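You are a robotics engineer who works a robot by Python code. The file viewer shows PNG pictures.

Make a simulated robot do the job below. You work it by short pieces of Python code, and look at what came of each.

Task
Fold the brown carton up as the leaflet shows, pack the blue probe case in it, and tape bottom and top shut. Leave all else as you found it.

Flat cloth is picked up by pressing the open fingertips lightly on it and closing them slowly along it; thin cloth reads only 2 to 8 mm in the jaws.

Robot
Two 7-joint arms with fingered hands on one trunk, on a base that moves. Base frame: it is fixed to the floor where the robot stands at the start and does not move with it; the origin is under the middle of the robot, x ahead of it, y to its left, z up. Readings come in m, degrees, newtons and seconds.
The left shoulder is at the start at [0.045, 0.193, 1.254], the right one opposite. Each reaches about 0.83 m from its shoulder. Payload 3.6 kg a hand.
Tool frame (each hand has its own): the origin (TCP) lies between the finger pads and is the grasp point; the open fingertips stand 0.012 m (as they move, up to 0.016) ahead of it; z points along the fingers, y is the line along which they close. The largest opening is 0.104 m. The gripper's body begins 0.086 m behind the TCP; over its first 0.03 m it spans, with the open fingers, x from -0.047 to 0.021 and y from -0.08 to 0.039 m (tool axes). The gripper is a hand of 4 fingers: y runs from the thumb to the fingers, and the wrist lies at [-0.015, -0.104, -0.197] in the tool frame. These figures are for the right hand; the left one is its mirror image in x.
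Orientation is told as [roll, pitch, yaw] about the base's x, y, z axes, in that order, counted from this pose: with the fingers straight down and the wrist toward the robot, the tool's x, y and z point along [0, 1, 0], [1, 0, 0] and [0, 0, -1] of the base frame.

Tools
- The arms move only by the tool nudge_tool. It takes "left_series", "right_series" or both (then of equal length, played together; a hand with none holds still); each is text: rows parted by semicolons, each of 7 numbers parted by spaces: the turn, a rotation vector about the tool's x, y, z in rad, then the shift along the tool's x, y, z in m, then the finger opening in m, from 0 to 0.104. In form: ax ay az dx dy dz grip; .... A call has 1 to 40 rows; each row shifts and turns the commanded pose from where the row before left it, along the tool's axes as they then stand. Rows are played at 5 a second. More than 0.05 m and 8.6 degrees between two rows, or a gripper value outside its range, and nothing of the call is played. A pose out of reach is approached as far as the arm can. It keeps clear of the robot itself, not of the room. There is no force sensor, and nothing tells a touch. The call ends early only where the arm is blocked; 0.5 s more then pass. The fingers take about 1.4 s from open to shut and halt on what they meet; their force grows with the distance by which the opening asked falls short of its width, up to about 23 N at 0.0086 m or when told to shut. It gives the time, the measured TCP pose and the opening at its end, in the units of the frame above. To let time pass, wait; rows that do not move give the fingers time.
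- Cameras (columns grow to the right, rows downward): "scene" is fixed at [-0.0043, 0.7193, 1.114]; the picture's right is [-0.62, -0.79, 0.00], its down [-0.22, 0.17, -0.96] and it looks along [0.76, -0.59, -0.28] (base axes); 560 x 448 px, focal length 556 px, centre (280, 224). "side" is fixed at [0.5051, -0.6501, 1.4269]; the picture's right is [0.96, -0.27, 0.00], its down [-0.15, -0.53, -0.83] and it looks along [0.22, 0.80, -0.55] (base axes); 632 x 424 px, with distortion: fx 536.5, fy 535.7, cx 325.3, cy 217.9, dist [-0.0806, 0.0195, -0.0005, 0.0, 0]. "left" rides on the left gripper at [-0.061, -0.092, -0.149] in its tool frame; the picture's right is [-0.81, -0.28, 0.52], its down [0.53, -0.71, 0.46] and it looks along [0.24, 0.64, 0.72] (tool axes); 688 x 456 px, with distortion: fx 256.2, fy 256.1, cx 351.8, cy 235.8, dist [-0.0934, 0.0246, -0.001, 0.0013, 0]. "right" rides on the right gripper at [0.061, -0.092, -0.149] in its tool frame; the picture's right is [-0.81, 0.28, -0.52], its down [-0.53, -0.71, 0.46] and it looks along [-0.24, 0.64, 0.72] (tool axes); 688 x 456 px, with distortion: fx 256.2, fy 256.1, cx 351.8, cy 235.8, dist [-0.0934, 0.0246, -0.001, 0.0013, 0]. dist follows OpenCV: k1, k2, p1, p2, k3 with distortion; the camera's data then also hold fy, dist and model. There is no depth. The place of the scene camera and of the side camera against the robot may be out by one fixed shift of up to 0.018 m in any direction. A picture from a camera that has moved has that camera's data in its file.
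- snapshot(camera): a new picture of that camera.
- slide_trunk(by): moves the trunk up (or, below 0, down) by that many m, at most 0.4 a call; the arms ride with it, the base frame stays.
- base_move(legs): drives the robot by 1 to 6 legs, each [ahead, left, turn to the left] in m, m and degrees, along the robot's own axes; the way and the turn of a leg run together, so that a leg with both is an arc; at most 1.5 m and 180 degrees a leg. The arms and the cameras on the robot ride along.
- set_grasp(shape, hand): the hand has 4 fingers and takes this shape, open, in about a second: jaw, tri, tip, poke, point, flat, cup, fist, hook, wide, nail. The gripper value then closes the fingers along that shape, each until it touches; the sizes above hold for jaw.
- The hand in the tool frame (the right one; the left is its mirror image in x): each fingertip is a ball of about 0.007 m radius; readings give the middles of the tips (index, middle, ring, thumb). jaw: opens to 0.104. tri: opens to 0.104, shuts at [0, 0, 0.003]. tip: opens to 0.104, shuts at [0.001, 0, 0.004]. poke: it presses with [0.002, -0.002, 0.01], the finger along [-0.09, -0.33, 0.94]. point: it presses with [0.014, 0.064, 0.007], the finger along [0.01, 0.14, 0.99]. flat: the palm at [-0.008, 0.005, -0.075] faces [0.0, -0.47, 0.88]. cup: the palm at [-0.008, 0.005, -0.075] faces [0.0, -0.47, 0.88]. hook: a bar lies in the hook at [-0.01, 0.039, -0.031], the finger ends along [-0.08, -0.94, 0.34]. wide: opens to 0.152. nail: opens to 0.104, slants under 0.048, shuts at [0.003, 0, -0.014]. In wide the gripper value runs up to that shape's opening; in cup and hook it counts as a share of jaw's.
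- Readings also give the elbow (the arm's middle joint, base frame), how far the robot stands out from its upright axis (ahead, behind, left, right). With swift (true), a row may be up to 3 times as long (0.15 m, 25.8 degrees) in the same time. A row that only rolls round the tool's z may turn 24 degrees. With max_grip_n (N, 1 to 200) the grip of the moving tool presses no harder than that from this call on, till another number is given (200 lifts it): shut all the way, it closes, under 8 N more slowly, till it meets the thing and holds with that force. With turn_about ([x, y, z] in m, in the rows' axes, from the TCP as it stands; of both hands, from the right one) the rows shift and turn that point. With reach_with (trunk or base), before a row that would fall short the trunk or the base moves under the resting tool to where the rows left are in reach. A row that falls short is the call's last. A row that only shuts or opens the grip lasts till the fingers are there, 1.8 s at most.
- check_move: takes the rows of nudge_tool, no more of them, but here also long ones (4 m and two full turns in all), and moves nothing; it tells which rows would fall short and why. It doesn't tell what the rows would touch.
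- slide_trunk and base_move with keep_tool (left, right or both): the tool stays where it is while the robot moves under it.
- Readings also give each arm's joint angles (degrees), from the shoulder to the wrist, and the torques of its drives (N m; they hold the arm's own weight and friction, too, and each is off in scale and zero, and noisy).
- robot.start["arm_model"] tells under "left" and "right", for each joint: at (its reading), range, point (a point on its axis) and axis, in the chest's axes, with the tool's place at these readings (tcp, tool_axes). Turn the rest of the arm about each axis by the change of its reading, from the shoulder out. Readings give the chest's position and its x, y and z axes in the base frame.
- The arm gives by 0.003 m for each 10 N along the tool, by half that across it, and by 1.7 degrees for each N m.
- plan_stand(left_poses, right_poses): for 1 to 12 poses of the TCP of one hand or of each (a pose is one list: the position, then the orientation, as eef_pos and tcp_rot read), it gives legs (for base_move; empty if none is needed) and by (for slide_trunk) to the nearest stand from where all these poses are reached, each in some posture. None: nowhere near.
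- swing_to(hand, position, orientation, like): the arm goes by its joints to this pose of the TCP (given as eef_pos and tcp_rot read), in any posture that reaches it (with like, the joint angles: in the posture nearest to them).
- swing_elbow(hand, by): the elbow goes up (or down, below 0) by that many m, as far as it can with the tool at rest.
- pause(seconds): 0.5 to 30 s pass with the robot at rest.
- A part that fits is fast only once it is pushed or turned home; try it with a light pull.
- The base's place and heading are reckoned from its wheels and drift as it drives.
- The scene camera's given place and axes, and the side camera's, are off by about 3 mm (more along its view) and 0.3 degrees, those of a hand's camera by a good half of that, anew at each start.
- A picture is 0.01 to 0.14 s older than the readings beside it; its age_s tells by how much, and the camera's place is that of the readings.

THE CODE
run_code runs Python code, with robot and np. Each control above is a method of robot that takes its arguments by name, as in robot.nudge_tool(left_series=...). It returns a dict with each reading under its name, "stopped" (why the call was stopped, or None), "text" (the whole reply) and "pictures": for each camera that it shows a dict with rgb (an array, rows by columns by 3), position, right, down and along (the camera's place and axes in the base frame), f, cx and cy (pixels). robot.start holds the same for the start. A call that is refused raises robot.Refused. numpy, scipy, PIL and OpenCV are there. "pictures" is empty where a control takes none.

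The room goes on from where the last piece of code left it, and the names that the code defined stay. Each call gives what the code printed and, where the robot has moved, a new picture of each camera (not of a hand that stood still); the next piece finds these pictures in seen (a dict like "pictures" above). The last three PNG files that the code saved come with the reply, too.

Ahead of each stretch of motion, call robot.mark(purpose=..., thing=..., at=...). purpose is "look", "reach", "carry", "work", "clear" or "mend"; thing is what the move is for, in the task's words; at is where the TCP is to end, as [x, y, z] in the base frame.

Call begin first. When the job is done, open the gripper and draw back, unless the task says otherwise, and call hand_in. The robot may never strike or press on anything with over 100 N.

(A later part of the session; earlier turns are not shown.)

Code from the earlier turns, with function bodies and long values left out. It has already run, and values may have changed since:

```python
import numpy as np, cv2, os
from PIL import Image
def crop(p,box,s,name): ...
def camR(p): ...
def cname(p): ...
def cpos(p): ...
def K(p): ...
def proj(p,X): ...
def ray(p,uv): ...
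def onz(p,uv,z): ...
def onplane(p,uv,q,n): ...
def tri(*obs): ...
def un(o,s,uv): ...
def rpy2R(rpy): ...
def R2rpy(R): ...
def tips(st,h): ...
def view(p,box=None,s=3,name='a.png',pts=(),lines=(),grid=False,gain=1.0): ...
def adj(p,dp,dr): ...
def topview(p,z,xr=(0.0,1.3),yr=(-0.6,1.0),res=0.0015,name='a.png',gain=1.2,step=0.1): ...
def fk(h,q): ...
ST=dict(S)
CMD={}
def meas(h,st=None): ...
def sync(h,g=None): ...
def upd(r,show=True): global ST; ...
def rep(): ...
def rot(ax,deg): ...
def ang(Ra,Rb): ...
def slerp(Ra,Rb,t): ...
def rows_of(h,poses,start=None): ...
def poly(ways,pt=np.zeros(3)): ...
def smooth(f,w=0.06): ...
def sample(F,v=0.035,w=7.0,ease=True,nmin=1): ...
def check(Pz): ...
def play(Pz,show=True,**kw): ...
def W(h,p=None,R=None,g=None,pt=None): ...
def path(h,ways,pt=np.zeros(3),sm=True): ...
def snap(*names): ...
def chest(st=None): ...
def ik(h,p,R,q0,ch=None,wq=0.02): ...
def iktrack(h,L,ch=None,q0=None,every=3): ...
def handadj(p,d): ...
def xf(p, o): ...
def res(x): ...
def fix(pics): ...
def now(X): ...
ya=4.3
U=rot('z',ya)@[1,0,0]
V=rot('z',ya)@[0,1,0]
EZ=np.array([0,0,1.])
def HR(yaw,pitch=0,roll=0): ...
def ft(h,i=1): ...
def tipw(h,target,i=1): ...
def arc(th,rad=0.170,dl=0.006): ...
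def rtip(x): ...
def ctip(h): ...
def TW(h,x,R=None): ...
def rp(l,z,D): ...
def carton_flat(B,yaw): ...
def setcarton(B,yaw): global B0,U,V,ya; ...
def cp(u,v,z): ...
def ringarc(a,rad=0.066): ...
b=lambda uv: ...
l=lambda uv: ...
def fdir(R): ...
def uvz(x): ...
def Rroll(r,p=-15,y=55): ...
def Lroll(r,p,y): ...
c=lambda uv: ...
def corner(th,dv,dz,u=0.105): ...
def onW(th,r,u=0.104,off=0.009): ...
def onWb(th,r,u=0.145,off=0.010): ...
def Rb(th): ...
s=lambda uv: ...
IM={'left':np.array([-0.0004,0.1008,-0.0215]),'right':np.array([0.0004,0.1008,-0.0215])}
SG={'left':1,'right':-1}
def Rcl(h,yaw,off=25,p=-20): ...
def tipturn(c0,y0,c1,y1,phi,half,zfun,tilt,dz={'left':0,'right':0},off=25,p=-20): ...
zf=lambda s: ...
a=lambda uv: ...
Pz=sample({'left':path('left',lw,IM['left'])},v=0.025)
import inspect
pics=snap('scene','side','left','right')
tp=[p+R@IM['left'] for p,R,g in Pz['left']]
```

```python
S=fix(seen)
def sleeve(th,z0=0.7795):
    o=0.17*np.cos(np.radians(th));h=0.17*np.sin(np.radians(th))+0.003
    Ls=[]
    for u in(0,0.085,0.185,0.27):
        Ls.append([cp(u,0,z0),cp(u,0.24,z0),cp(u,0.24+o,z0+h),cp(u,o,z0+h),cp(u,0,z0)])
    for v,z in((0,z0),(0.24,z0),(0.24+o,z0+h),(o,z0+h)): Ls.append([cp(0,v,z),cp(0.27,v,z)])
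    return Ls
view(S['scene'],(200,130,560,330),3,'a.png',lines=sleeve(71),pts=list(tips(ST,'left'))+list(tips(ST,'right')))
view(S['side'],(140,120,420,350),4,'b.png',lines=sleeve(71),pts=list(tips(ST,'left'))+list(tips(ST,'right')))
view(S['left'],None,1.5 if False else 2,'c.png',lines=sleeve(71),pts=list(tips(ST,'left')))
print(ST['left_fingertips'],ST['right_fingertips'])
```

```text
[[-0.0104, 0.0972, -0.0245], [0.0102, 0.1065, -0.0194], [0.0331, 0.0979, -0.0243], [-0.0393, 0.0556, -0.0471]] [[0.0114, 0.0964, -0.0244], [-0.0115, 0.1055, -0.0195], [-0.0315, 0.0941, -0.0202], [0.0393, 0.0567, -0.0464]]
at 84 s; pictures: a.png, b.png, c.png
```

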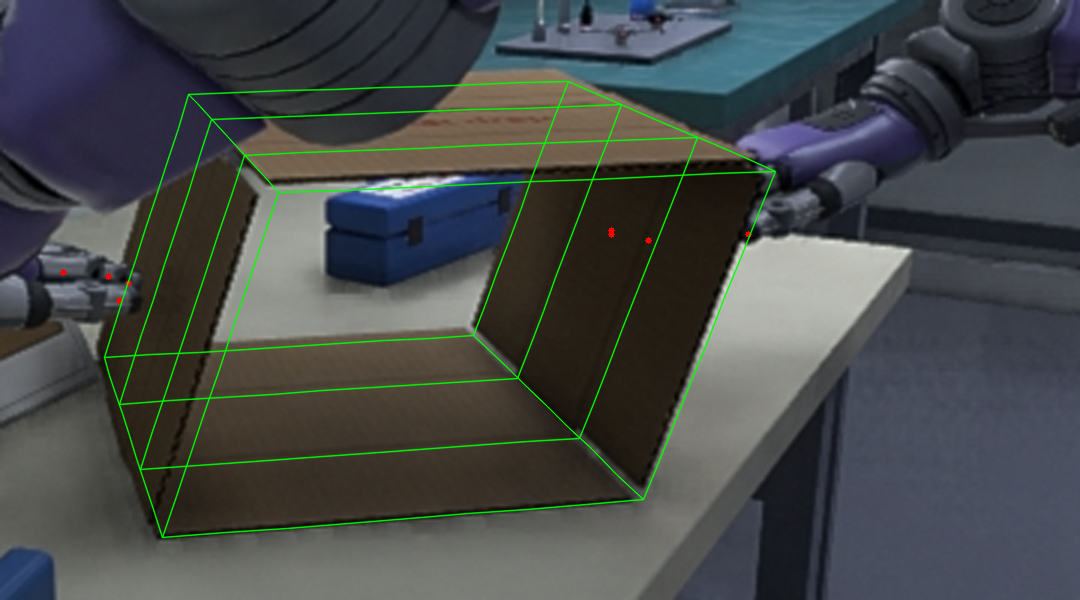

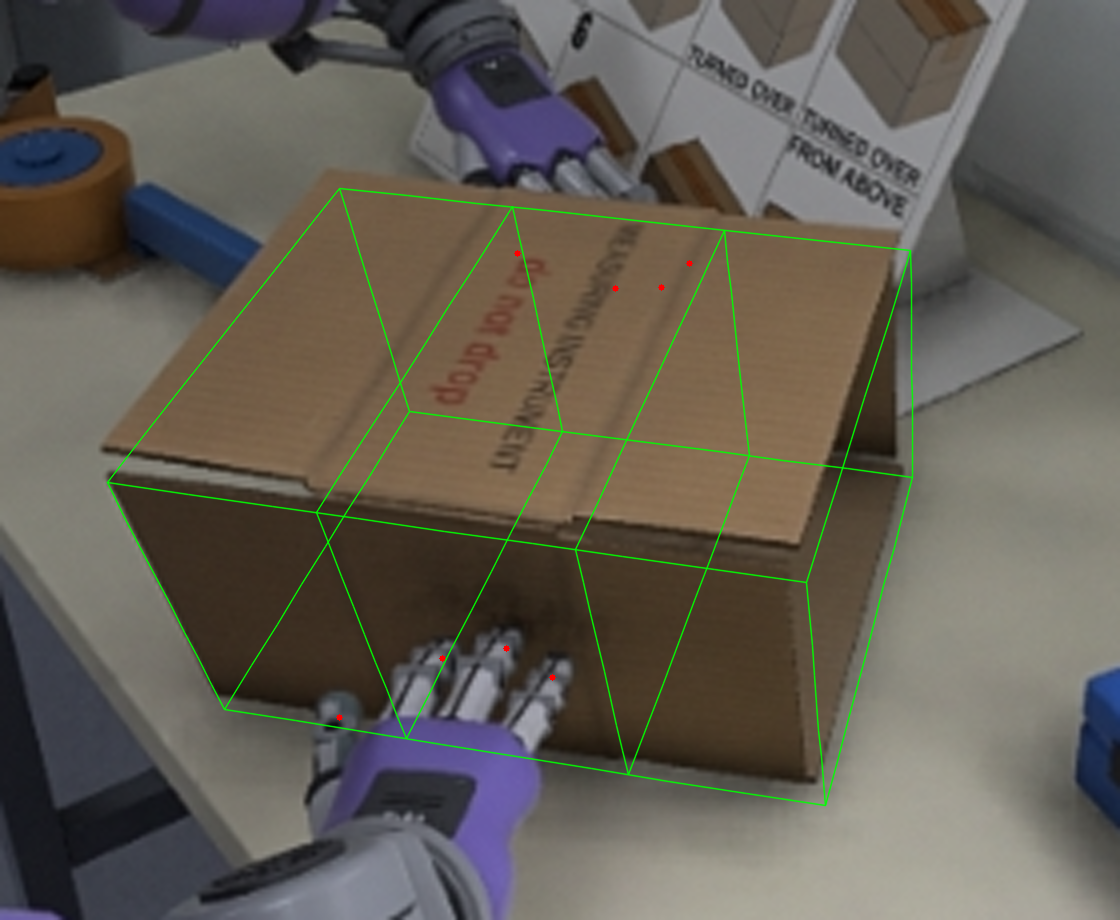

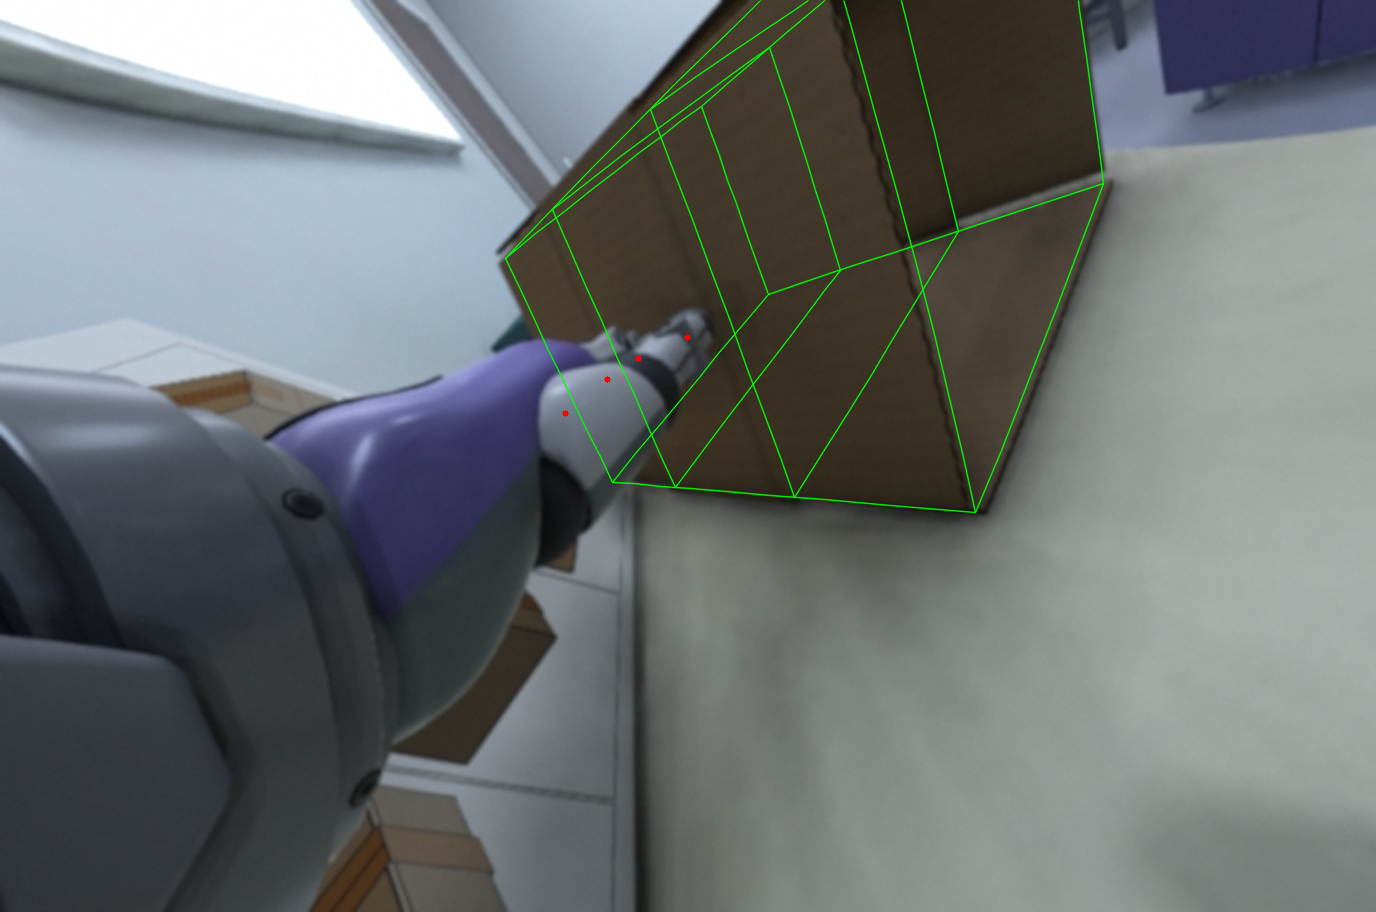

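```python
from scipy.optimize import least_squares
obs=[(S['side'],un((140,120),4,(218,697)),(0,1,0)),(S['side'],un((140,120),4,(813,781)),(0.27,1,0)),(S['side'],un((140,120),4,(108,472)),(0,1,1)),
(S['side'],un((140,120),4,(797,553)),(0.27,1,1)),(S['side'],un((140,120),4,(893,232)),(0.27,0,1)),(S['side'],un((140,120),4,(325,174)),(0,0,1)),
(S['scene'],un((200,130),3,(160,538)),(0,0,0)),(S['scene'],un((200,130),3,(645,500)),(0,1,0)),(S['scene'],un((200,130),3,(770,170)),(0,1,1)),(S['scene'],un((200,130),3,(560,70)),(0.27,1,1)),
(S['left'],(984/2,513/2),(0,0,0)),(S['left'],(1112/2,182/2),(0,1,0)),(S['left'],(498/2,257/2),(0.27,0,1))]
def mdl(x,k):
    Y=rot('z',x[2]);th=np.radians(x[3]);u,a,b=k
    return np.array([x[0],x[1],0.7805])+Y@np.array([u*x[5]/0.27,-(a*x[4]+b*0.171*np.cos(th)),b*0.171*np.sin(th)])
def res(x): return np.concatenate([proj(p,mdl(x,k))-np.array(uv) for p,uv,k in obs])
s=least_squares(res,[0.5845,0.305,-27.4,71,0.24,0.27]);print(s.x,np.round(res(s.x).reshape(-1,2),1))
setcarton(s.x[:2],s.x[2]);th=s.x[3]
for h in('left','right'):
    for x in tips(ST,h):
        a=uvz(x);w=(a[2]-0.7805)/np.tan(np.radians(th))+(0 if h=='left' else s.x[4]);print(h,np.round(a,3),'gap mm',round(abs(a[1]-w)*1000*np.sin(np.radians(th))-7,1))
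```

```text
[  0.5805   0.3085 -26.9872  73.0161   0.2391   0.2665] [[ 0.2  1.4]
 [-0.7  3.4]
 [-0.  -1. ]
 [-0.9  2. ]
 [ 0.5  1.4]
 [ 2.4  1.1]
 [ 0.2  0.8]
 [-1.   0.2]
 [-2.1  0.3]
 [-1.   3.9]
 [ 2.   0.5]
 [-1.2 -0.5]
 [ 0.4  1.7]]
left [0.122 0.002 0.871] gap mm 17.9
left [ 0.143 -0.006  0.869] gap mm 25.0
left [ 0.152 -0.03   0.871] gap mm 47.8
left [ 0.068 -0.009  0.878] gap mm 30.2
right [0.13  0.293 0.877] gap mm 16.8
right [0.152 0.281 0.876] gap mm 5.3
right [0.173 0.29  0.872] gap mm 14.8
right [0.107 0.341 0.884] gap mm 60.1
at 84 s; pictures: none, as the robot has not moved
```

```python
def ss(x,a=0,b=1):
    x=np.clip((x-a)/(b-a),0,1);return x*x*(3-2*x)
def imp(h): return CMD[h][0]+CMD[h][1]@IM[h]
# clamp
dL=-V*0.0315-U*0.004+EZ*0.0; dR=V*0.004-U*0.005-EZ*0.002
A={'left':path('left',[W('left',CMD['left'][0]+dL)]),'right':path('right',[W('right',CMD['right'][0]+dR)])}
PA=sample(A,v=0.012)
st={h:PA[h][-1] for h in PA}
x0={h:st[h][0]+st[h][1]@IM[h] for h in st}
print({h:np.round(uvz(x0[h]),4) for h in x0})
c0=(x0['left']+x0['right'])/2;c1=np.array([0.603,0.052,c0[2]+0.001]);y0=ya;y1=5.0
half=0.122
F={}
for h in st:
    rel0=rot('z',-y0)@(x0[h]-c0);rel1=np.array([0,SG[h]*half,-SG[h]*0.0015])
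    yh0=R2rpy(st[h][1])[2];yh1=y1-SG[h]*65
    print(h,rel0,rel1,yh0,yh1)
    def f(s,h=h,rel0=rel0,rel1=rel1,yh0=yh0,yh1=yh1):
        a=ss(s,0,0.65);b=ss(s,0.3,1)
        c=c0+(c1-c0)*a;yw=y0+(y1-y0)*b
        R=HR(yh0+(yh1-yh0)*b,-20)
        x=c+rot('z',yw)@(rel0+(rel1-rel0)*b)
        return x-R@IM[h],R,0.104
    F[h]=f
PB=sample(F,v=0.018,w=4)
for s_ in np.linspace(0,1,11):
    a=ss(s_,0,0.65);b=ss(s_,0.3,1);c=c0+(c1-c0)*a;Y=rot('z',y0+(y1-y0)*b)
    cor=c+Y@np.array([0.135,0.147,0]);lf=Y.T@(np.array([0.781,0.208,c[2]])-c)
    print(round(s_,1),np.round(cor[:2],3),'n',round(cor[:2]@np.array([0.921,0.39]),3),'leaflet corner in carton',np.round(lf[:2],3))
PZ={h:PA[h]+PB[h] for h in PA}
check(PZ);iktrack('left',PZ['left']);iktrack('right',PZ['right'])
```

```text
{'left': array([0.1282, 0.0287, 0.8685]), 'right': array([0.1376, 0.2824, 0.8725])}
left [-0.0047  0.1268 -0.002 ] [ 0.      0.122  -0.0015] -70.0 -60.0
right [ 0.0047 -0.1268  0.002 ] [ 0.     -0.122   0.0015] 68.9 70.0
0.0 [0.815 0.179] n 0.821 leaflet corner in carton [0.091 0.157]
0.1 [0.814 0.176] n 0.818 leaflet corner in carton [0.091 0.161]
0.2 [0.81  0.166] n 0.811 leaflet corner in carton [0.091 0.171]
0.3 [0.804 0.154] n 0.801 leaflet corner in carton [0.09  0.185]
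0.4 [0.796 0.146] n 0.79 leaflet corner in carton [0.095 0.196]
0.5 [0.785 0.15 ] n 0.781 leaflet corner in carton [0.111 0.2  ]
0.6 [0.771 0.162] n 0.773 leaflet corner in carton [0.133 0.194]
0.7 [0.756 0.18 ] n 0.767 leaflet corner in carton [0.156 0.178]
0.8 [0.741 0.196] n 0.759 leaflet corner in carton [0.174 0.16 ]
0.9 [0.73  0.206] n 0.752 leaflet corner in carton [0.187 0.146]
1.0 [0.725 0.21 ] n 0.749 leaflet corner in carton [0.191 0.14 ]
13 rows; check: every row is in reach
left fingertips at the last pose, as now bent (base frame): [[0.58, 0.172, 0.872], [0.603, 0.173, 0.87], [0.619, 0.193, 0.871], [0.532, 0.197, 0.879]]
right fingertips at the last pose, as now bent (base frame): [[0.6, -0.07, 0.875], [0.625, -0.067, 0.874], [0.641, -0.084, 0.871], [0.558, -0.103, 0.883]]
left 0 [  63.   24.  -26.   34.   95.  -79. -102.] err 0.0 elbow [0.37 0.39 1.06] wrist [0.62 0.49 0.96]
left 3 [ 55.  27. -26.  49.  95. -76. -94.] err 0.0 elbow [0.34 0.4  1.04] wrist [0.61 0.47 0.96]
left 6 [ 48.  28. -26.  63.  94. -71. -86.] err 0.0 elbow [0.31 0.4  1.02] wrist [0.59 0.43 0.96]
left 9 [ 36.  33. -24.  82.  91. -63. -76.] err 0.0 elbow [0.25 0.42 1.01] wrist [0.53 0.41 0.96]
left 12 [ 25.  38. -21.  95.  89. -56. -69.] err 0.0 elbow [0.19 0.43 1.  ] wrist [0.48 0.4  0.96]
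right 0 [  1.  35.   3. 108. -95.  57. 112.] err 0.0 elbow [ 0.22 -0.32  1.  ] wrist [ 0.5  -0.25  0.97]
right 3 [  1.  35.   2. 108. -95.  56. 112.] err 0.0 elbow [ 0.22 -0.32  1.  ] wrist [ 0.5  -0.25  0.97]
right 6 [ -4.  37.   8. 107. -89.  58. 107.] err 0.0 elbow [ 0.2  -0.34  1.01] wrist [ 0.48 -0.28  0.97]
right 9 [ -1.  39.   9. 101. -85.  62. 103.] err 0.0 elbow [ 0.22 -0.34  1.02] wrist [ 0.51 -0.31  0.97]
right 12 [  7.  39.   6.  95. -85.  64. 103.] err 0.0 elbow [ 0.26 -0.34  1.01] wrist [ 0.54 -0.31  0.97]
at 84 s; pictures: scene, side
```

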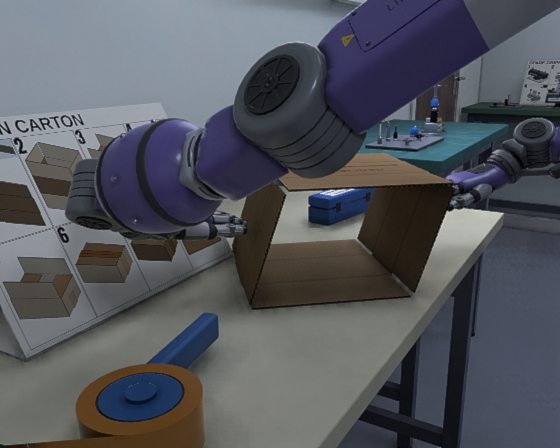

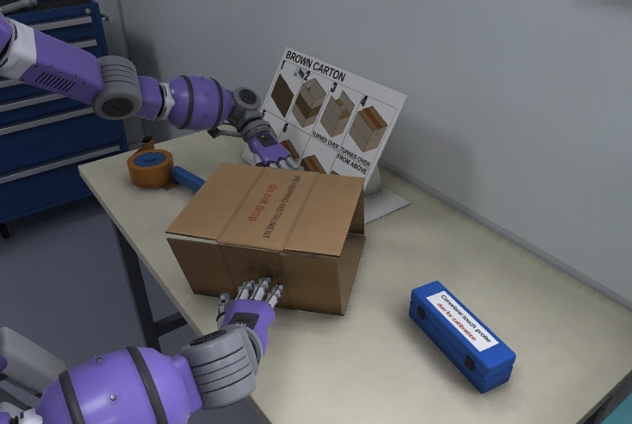

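```python
robot.mark(purpose='carry',thing='brown carton',at=[float(x) for x in PZ['left'][-1][0]])
r=play(PZ)
for h in('left','right'): print(h,np.round(tips(ST,h),4),ST[h+'_fingertips'])
```

```text
t 87.4
left [0.5475 0.2486 0.8161] [  0.2 -20.2 -59.6] err mm [-1.5 -0.8  0.8] deg [-0.1 -0.3  0.5] gap 0.0959 q [24.8, 38.6, -21.9, 95.6, 89.3, -54.4, -68.3]
right [ 0.5835 -0.1514  0.8207] [ -0.2 -20.1  70.2] err mm [-0.6  0.4  2.4] deg [ 0.  -0.2  0.1] gap 0.096 q [7.1, 40.0, 5.1, 95.1, -84.4, 62.8, 102.6]
left [[0.5805 0.1723 0.8721]
 [0.6049 0.1746 0.8704]
 [0.6182 0.1933 0.8728]
 [0.5317 0.1976 0.8794]] [[-0.0101, 0.0968, -0.0241], [0.0121, 0.1059, -0.0189], [0.0331, 0.0979, -0.0243], [-0.0393, 0.0556, -0.0471]]
right [[ 0.6005 -0.0702  0.8767]
 [ 0.6258 -0.0674  0.8795]
 [ 0.6408 -0.0865  0.8702]
 [ 0.559  -0.1029  0.8836]] [[0.0114, 0.0964, -0.0244], [-0.0114, 0.1079, -0.0231], [-0.032, 0.0926, -0.0187], [0.0393, 0.0567, -0.0464]]
at 87 s; pictures: scene, right, left, side
```

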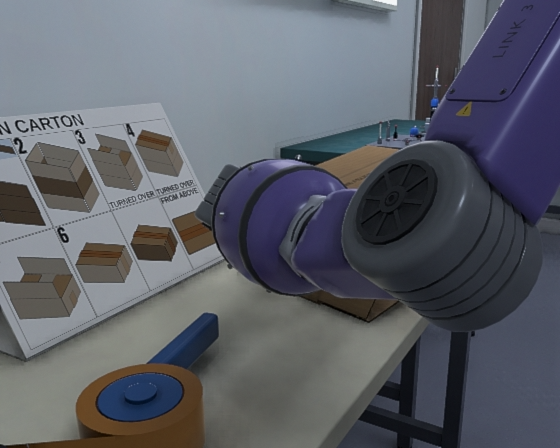

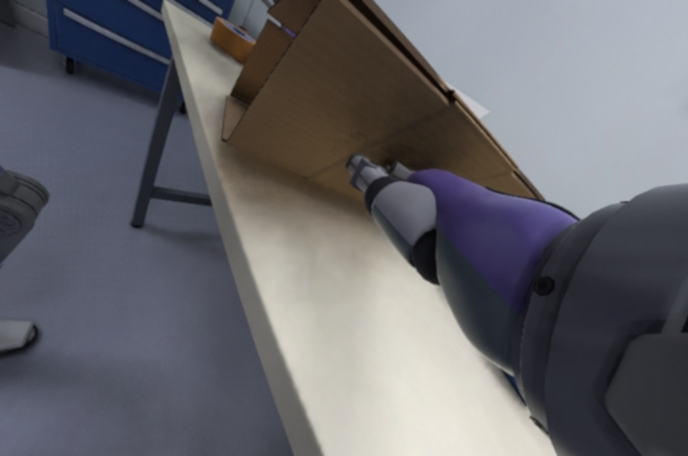

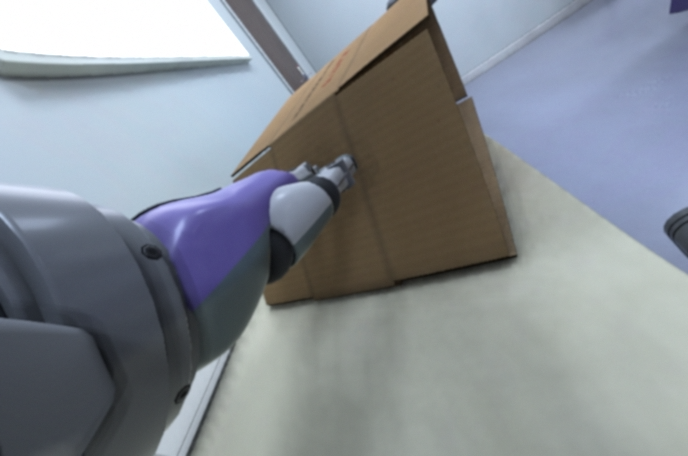

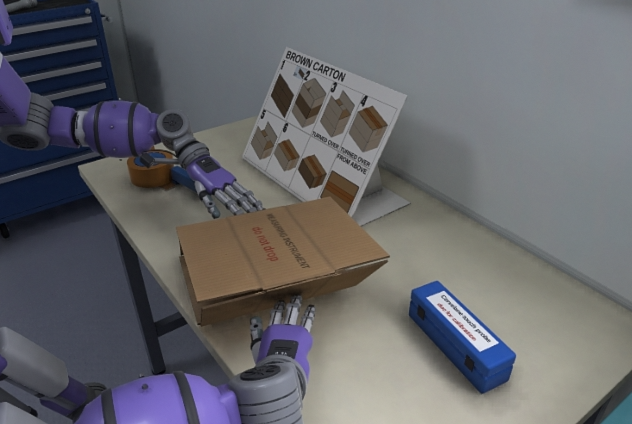

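```python
S=fix(seen)
view(S['side'],(150,150,430,380),4,'a.png',gain=1.3)
view(S['left'],(200,0,600,330),3,'b.png',gain=1.3)
view(S['right'],(180,0,580,260),3,'c.png',gain=1.3)
```

```text
at 87 s; pictures: a.png, b.png, c.png
```

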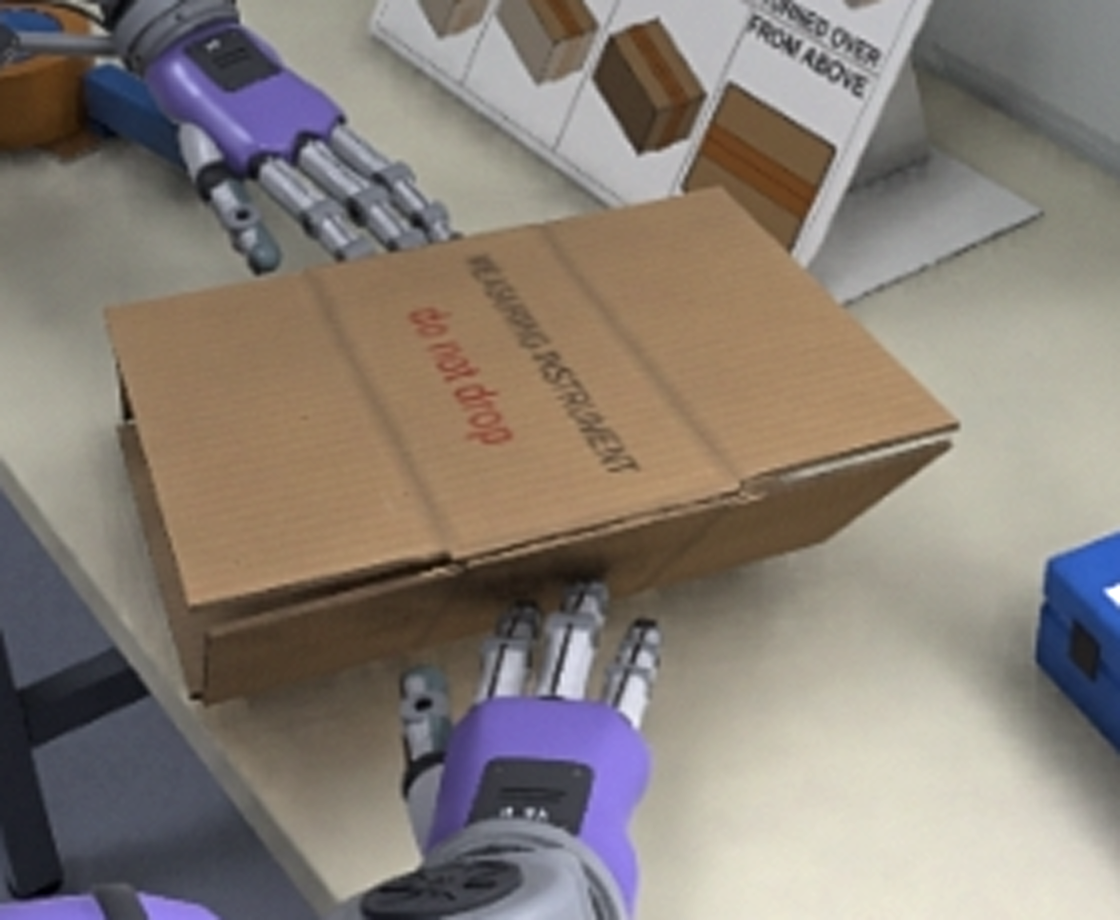

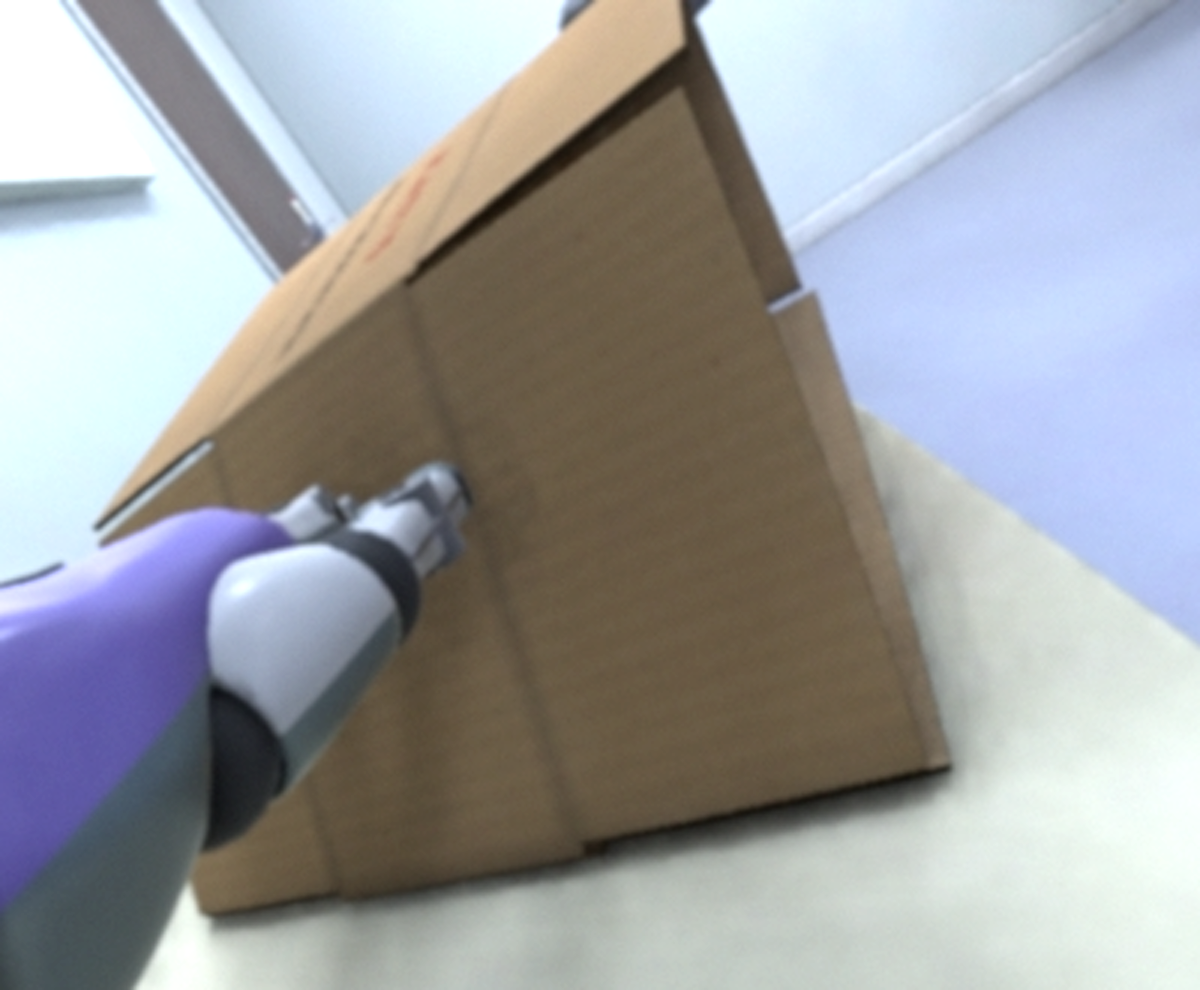

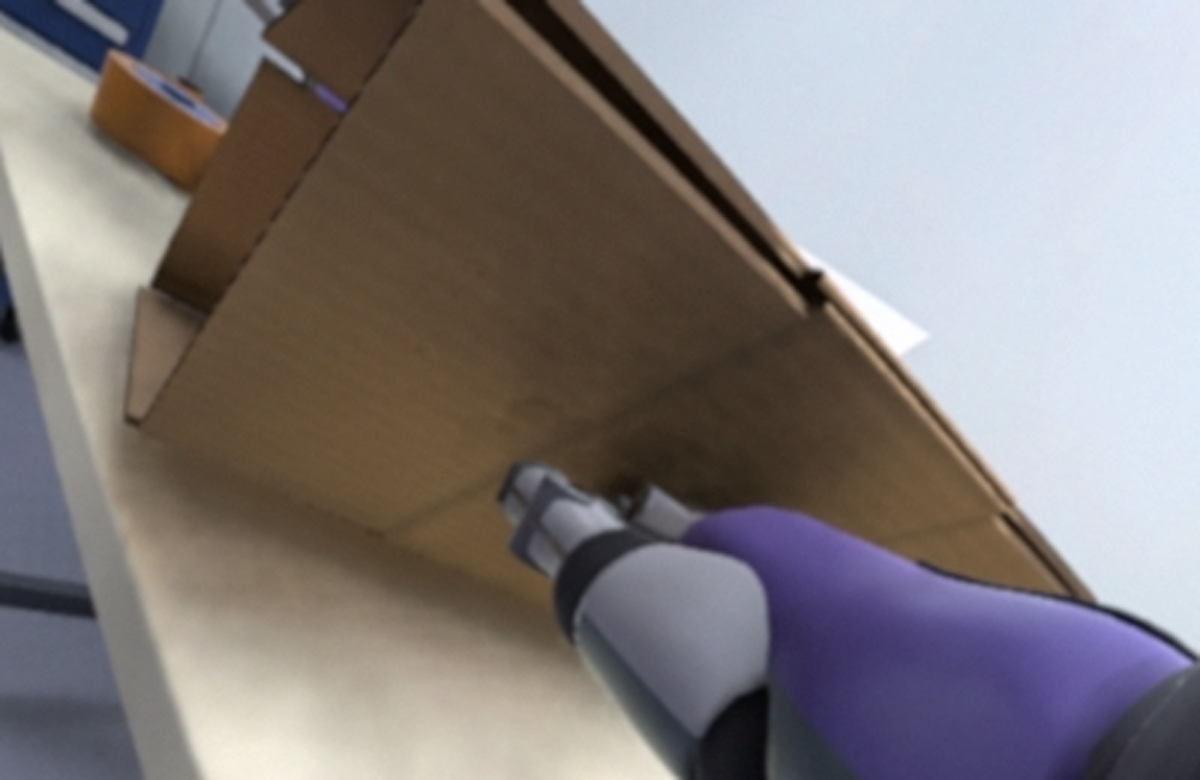

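```python
def mk(cam,org,sc,L): return [(S[cam],un(org,sc,uv),k) for uv,k in L]
obs=mk('side',(150,150),4,[((105,308),(0,0,1)),((195,612),(0,1,1)),((955,434),(0.27,1,1)),((722,187),(0.27,0,1)),((120,425),(0,0,0)),((195,698),(0,1,0)),((815,545),(0.27,1,0))])+\
mk('left',(200,0),3,[((948,768),(0,0,0)),((203,912),(0.27,0,0)),((815,292),(0,1,0)),((97,533),(0.27,0,1)),((686,65),(0,0,1))])+mk('right',(180,0),3,[((127,420),(0,1,0)),((140,288),(0,0,0))])
def mdl(x,k):
    Y=rot('z',x[2])@rot('x',x[6])@rot('y',x[7]);th=np.radians(x[3]);u,a,b=k
    return np.array([x[0],x[1],x[8]])+Y@np.array([u*x[5]/0.27,-(a*x[4]+b*0.171*np.cos(th)),b*0.171*np.sin(th)])
s=least_squares(res,[0.46,0.2,5,55,0.24,0.27,0,0,0.7805]);print(s.x,np.round(res(s.x).reshape(-1,2),1))
setcarton(s.x[:2],s.x[2]);th=s.x[3]
for h in('left','right'):
    for x in tips(ST,h):
        a=uvz(x);w=(a[2]-0.7805)/np.tan(np.radians(th))+(0 if h=='left' else s.x[4]);print(h,np.round(a,3),'gap mm',round(-SG[h]*(a[1]-w)*1000*np.sin(np.radians(th))-7,1))
```

```text
[ 0.451   0.2129  5.9486 44.4632  0.2342  0.2696 -8.0984  0.0648  0.7836] [[ 0.2  0.9]
 [-0.9  0.9]
 [-0.1 -0.4]
 [-1.1  0.9]
 [-0.2  0.5]
 [-0.7  0.7]
 [ 2.3 -0.6]
 [-1.1  0.1]
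 [ 1.6  1.6]
 [-0.6  1.2]
 [-0.4 -0.5]
 [-0.2 -0.8]
 [ 0.1 -0.8]
 [-0.2 -1.1]]
left [0.125 0.054 0.872] gap mm 20.7
left [0.149 0.054 0.87 ] gap mm 19.4
left [0.164 0.037 0.873] gap mm 33.1
left [0.079 0.024 0.879] gap mm 47.1
right [0.119 0.297 0.877] gap mm -31.6
right [0.145 0.297 0.88 ] gap mm -33.8
right [0.158 0.317 0.87 ] gap mm -12.7
right [0.075 0.325 0.884] gap mm -16.8
at 87 s; pictures: none, as the robot has not moved
```

```python
F={'left':(lambda s,c=CMD['left']:(c[0]+V*0.079*ss(s,0,0.85)+EZ*0.001*s-U*0.004*s,HR(-60+0.9*s,-20),0.104)),
   'right':(lambda s,c=CMD['right']:(c[0]+V*0.050*ss(s,0.15,1)-EZ*0.002*s,HR(70+0.9*s,-20),0.104))}
PZ=sample(F,v=0.014)
robot.mark(purpose='mend',thing='brown carton',at=[float(x) for x in PZ['right']['__len__'.__len__()*0-1][0]])
r=play(PZ)
for h in('left','right'): print(h,np.round([uvz(x) for x in tips(ST,h)],4))
S=fix(seen)
view(S['side'],(150,130,430,360),4,'a.png',gain=1.3)
view(S['left'],(200,0,600,330),3,'b.png',gain=1.3)
view(S['right'],(150,0,550,260),3,'c.png',gain=1.3)
```

```text
t 89.5
left [0.5369 0.3265 0.8163] [  0.2 -20.1 -58.9] err mm [ 0.  -1.1 -0. ] deg [ 0.  -0.2  0.3] gap 0.0 q [23.0, 43.3, -14.8, 88.4, 99.4, -60.3, -79.1]
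right [ 0.5769 -0.1019  0.8174] [ -0.1 -20.2  70.7] err mm [-2.   0.1  1.1] deg [ 0.2 -0.2 -0.2] gap 0.0001 q [8.2, 36.8, 0.2, 100.2, -91.2, 59.3, 108.6]
left [[ 0.1232 -0.025   0.8722]
 [ 0.1451 -0.0246  0.8715]
 [ 0.1627 -0.0425  0.8729]
 [ 0.0769 -0.0547  0.8795]]
right [[0.118  0.2478 0.8731]
 [0.1417 0.2478 0.8666]
 [0.156  0.2652 0.8676]
 [0.0729 0.2757 0.8805]]
at 89 s; pictures: scene, right, left, side, a.png, b.png, c.png
```

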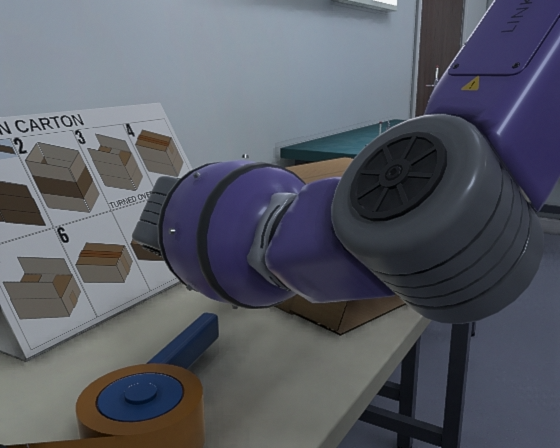

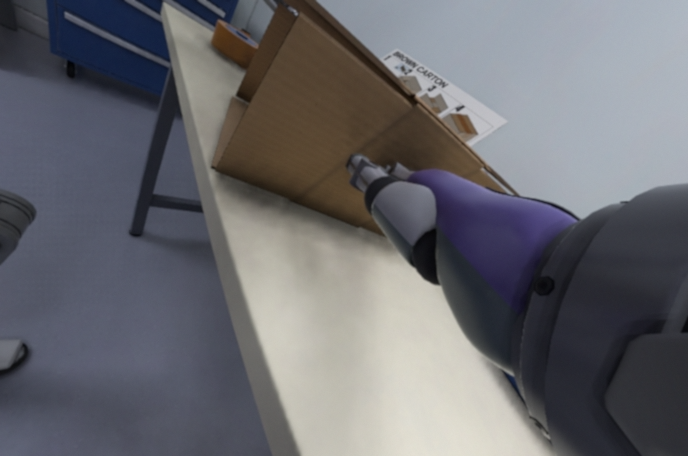

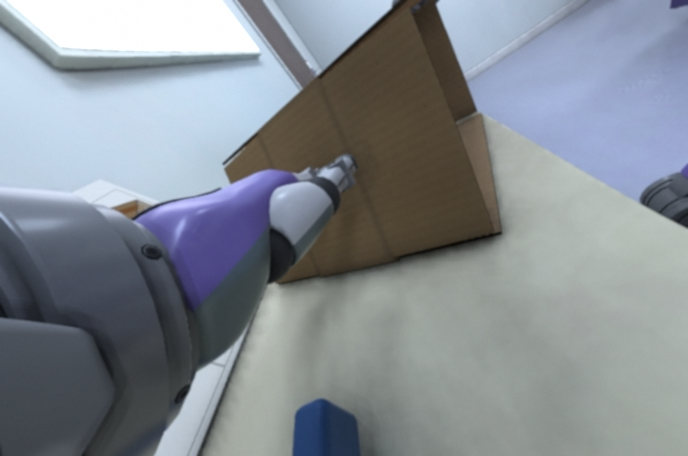

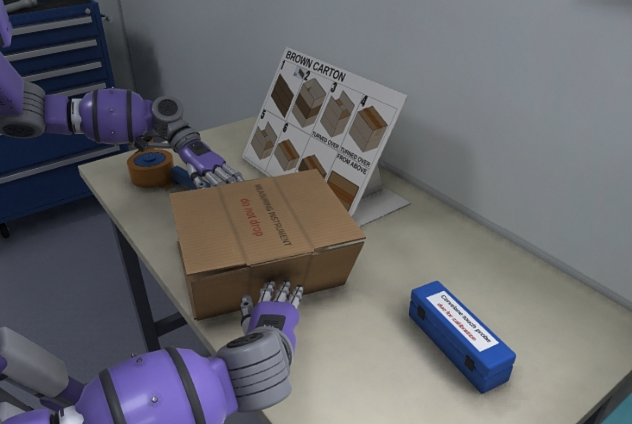

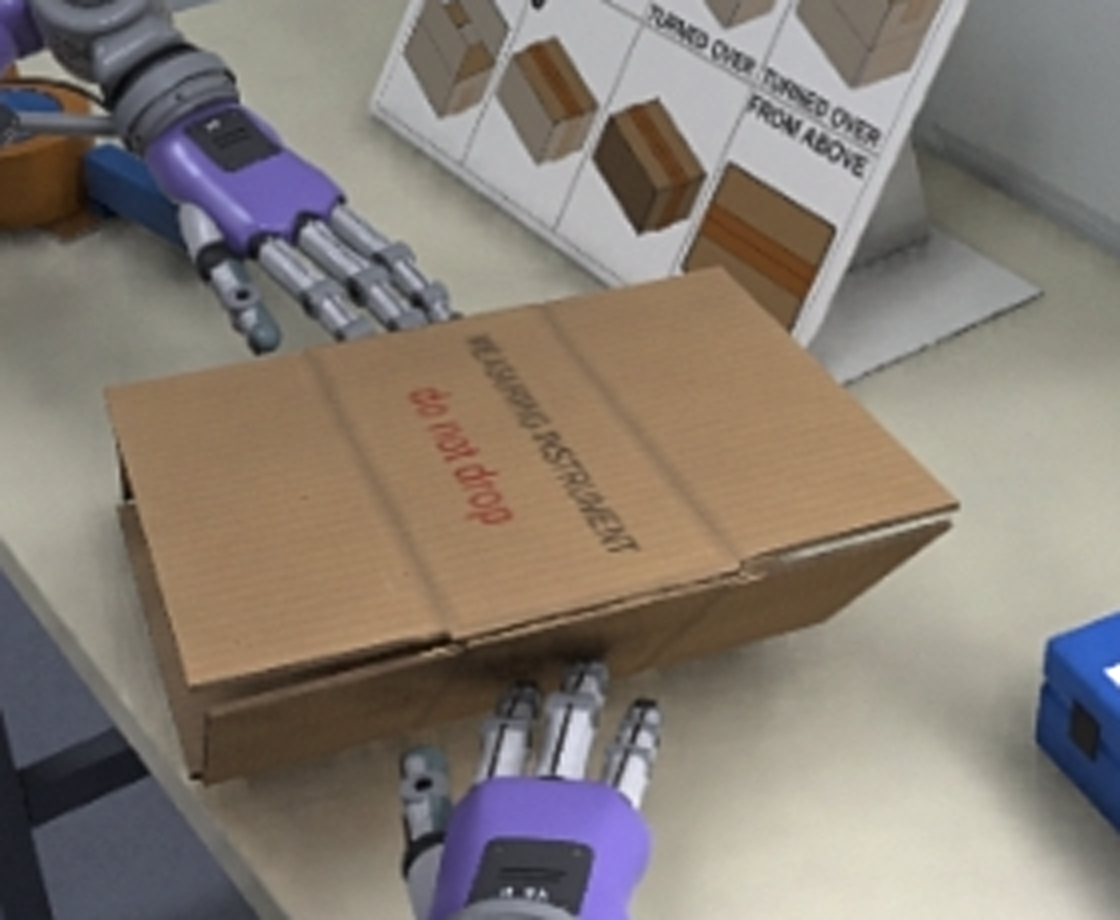

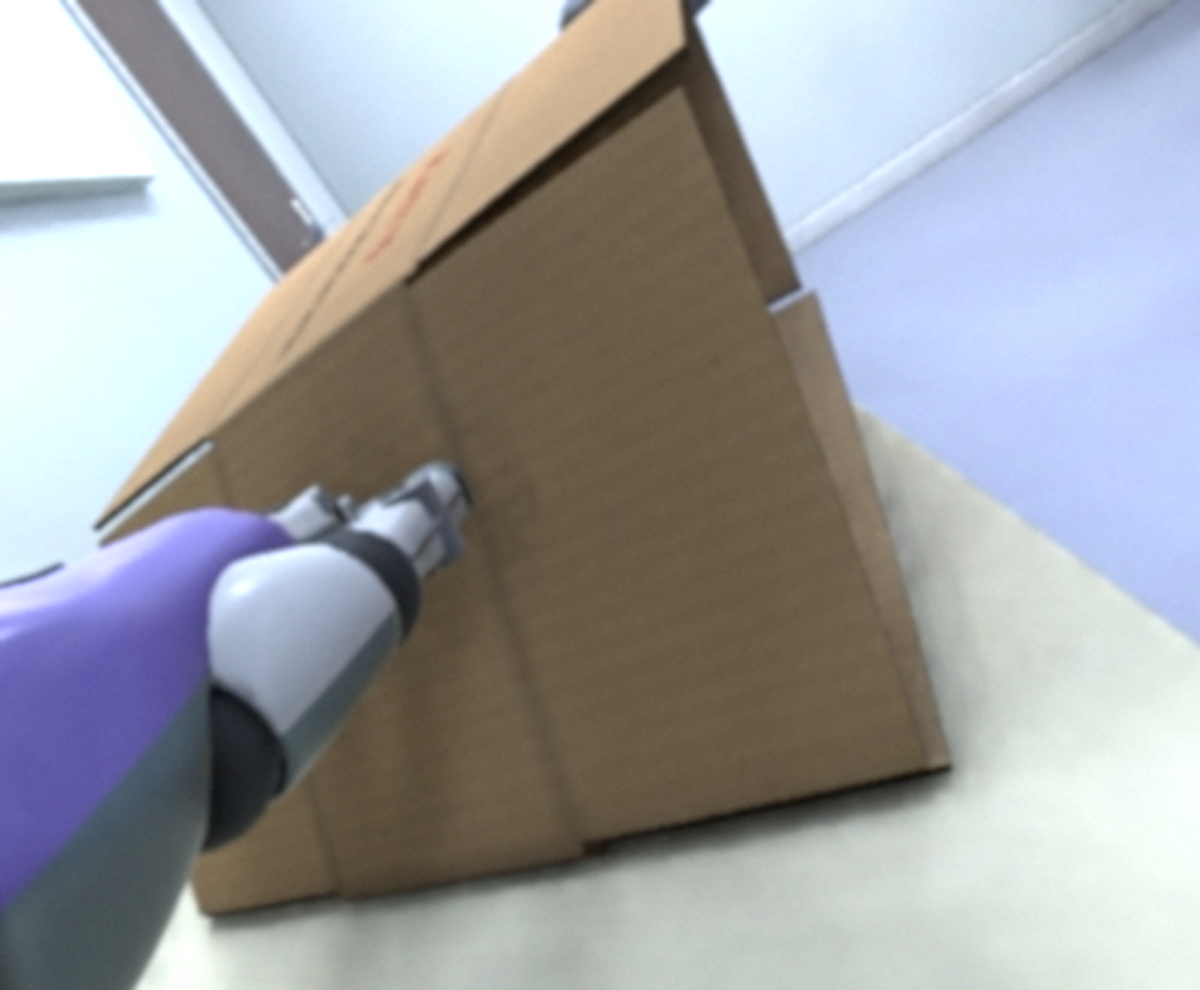

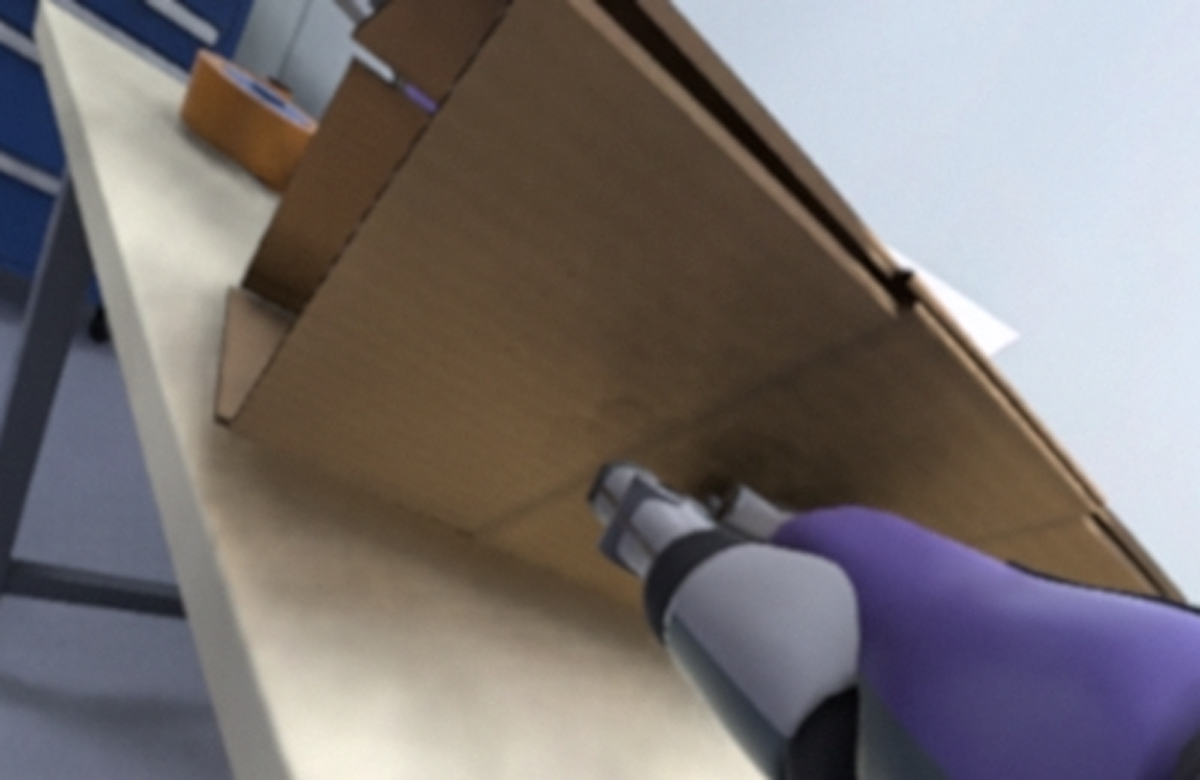

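```python
S=fix(seen)
view(S['side'],(150,130,430,360),4,'a.png',gain=1.3)
view(S['left'],(200,0,600,330),3,'b.png',gain=1.3)
view(S['right'],(150,0,550,260),3,'c.png',gain=1.3)
```

```text
at 89 s; pictures: a.png, b.png, c.png
```

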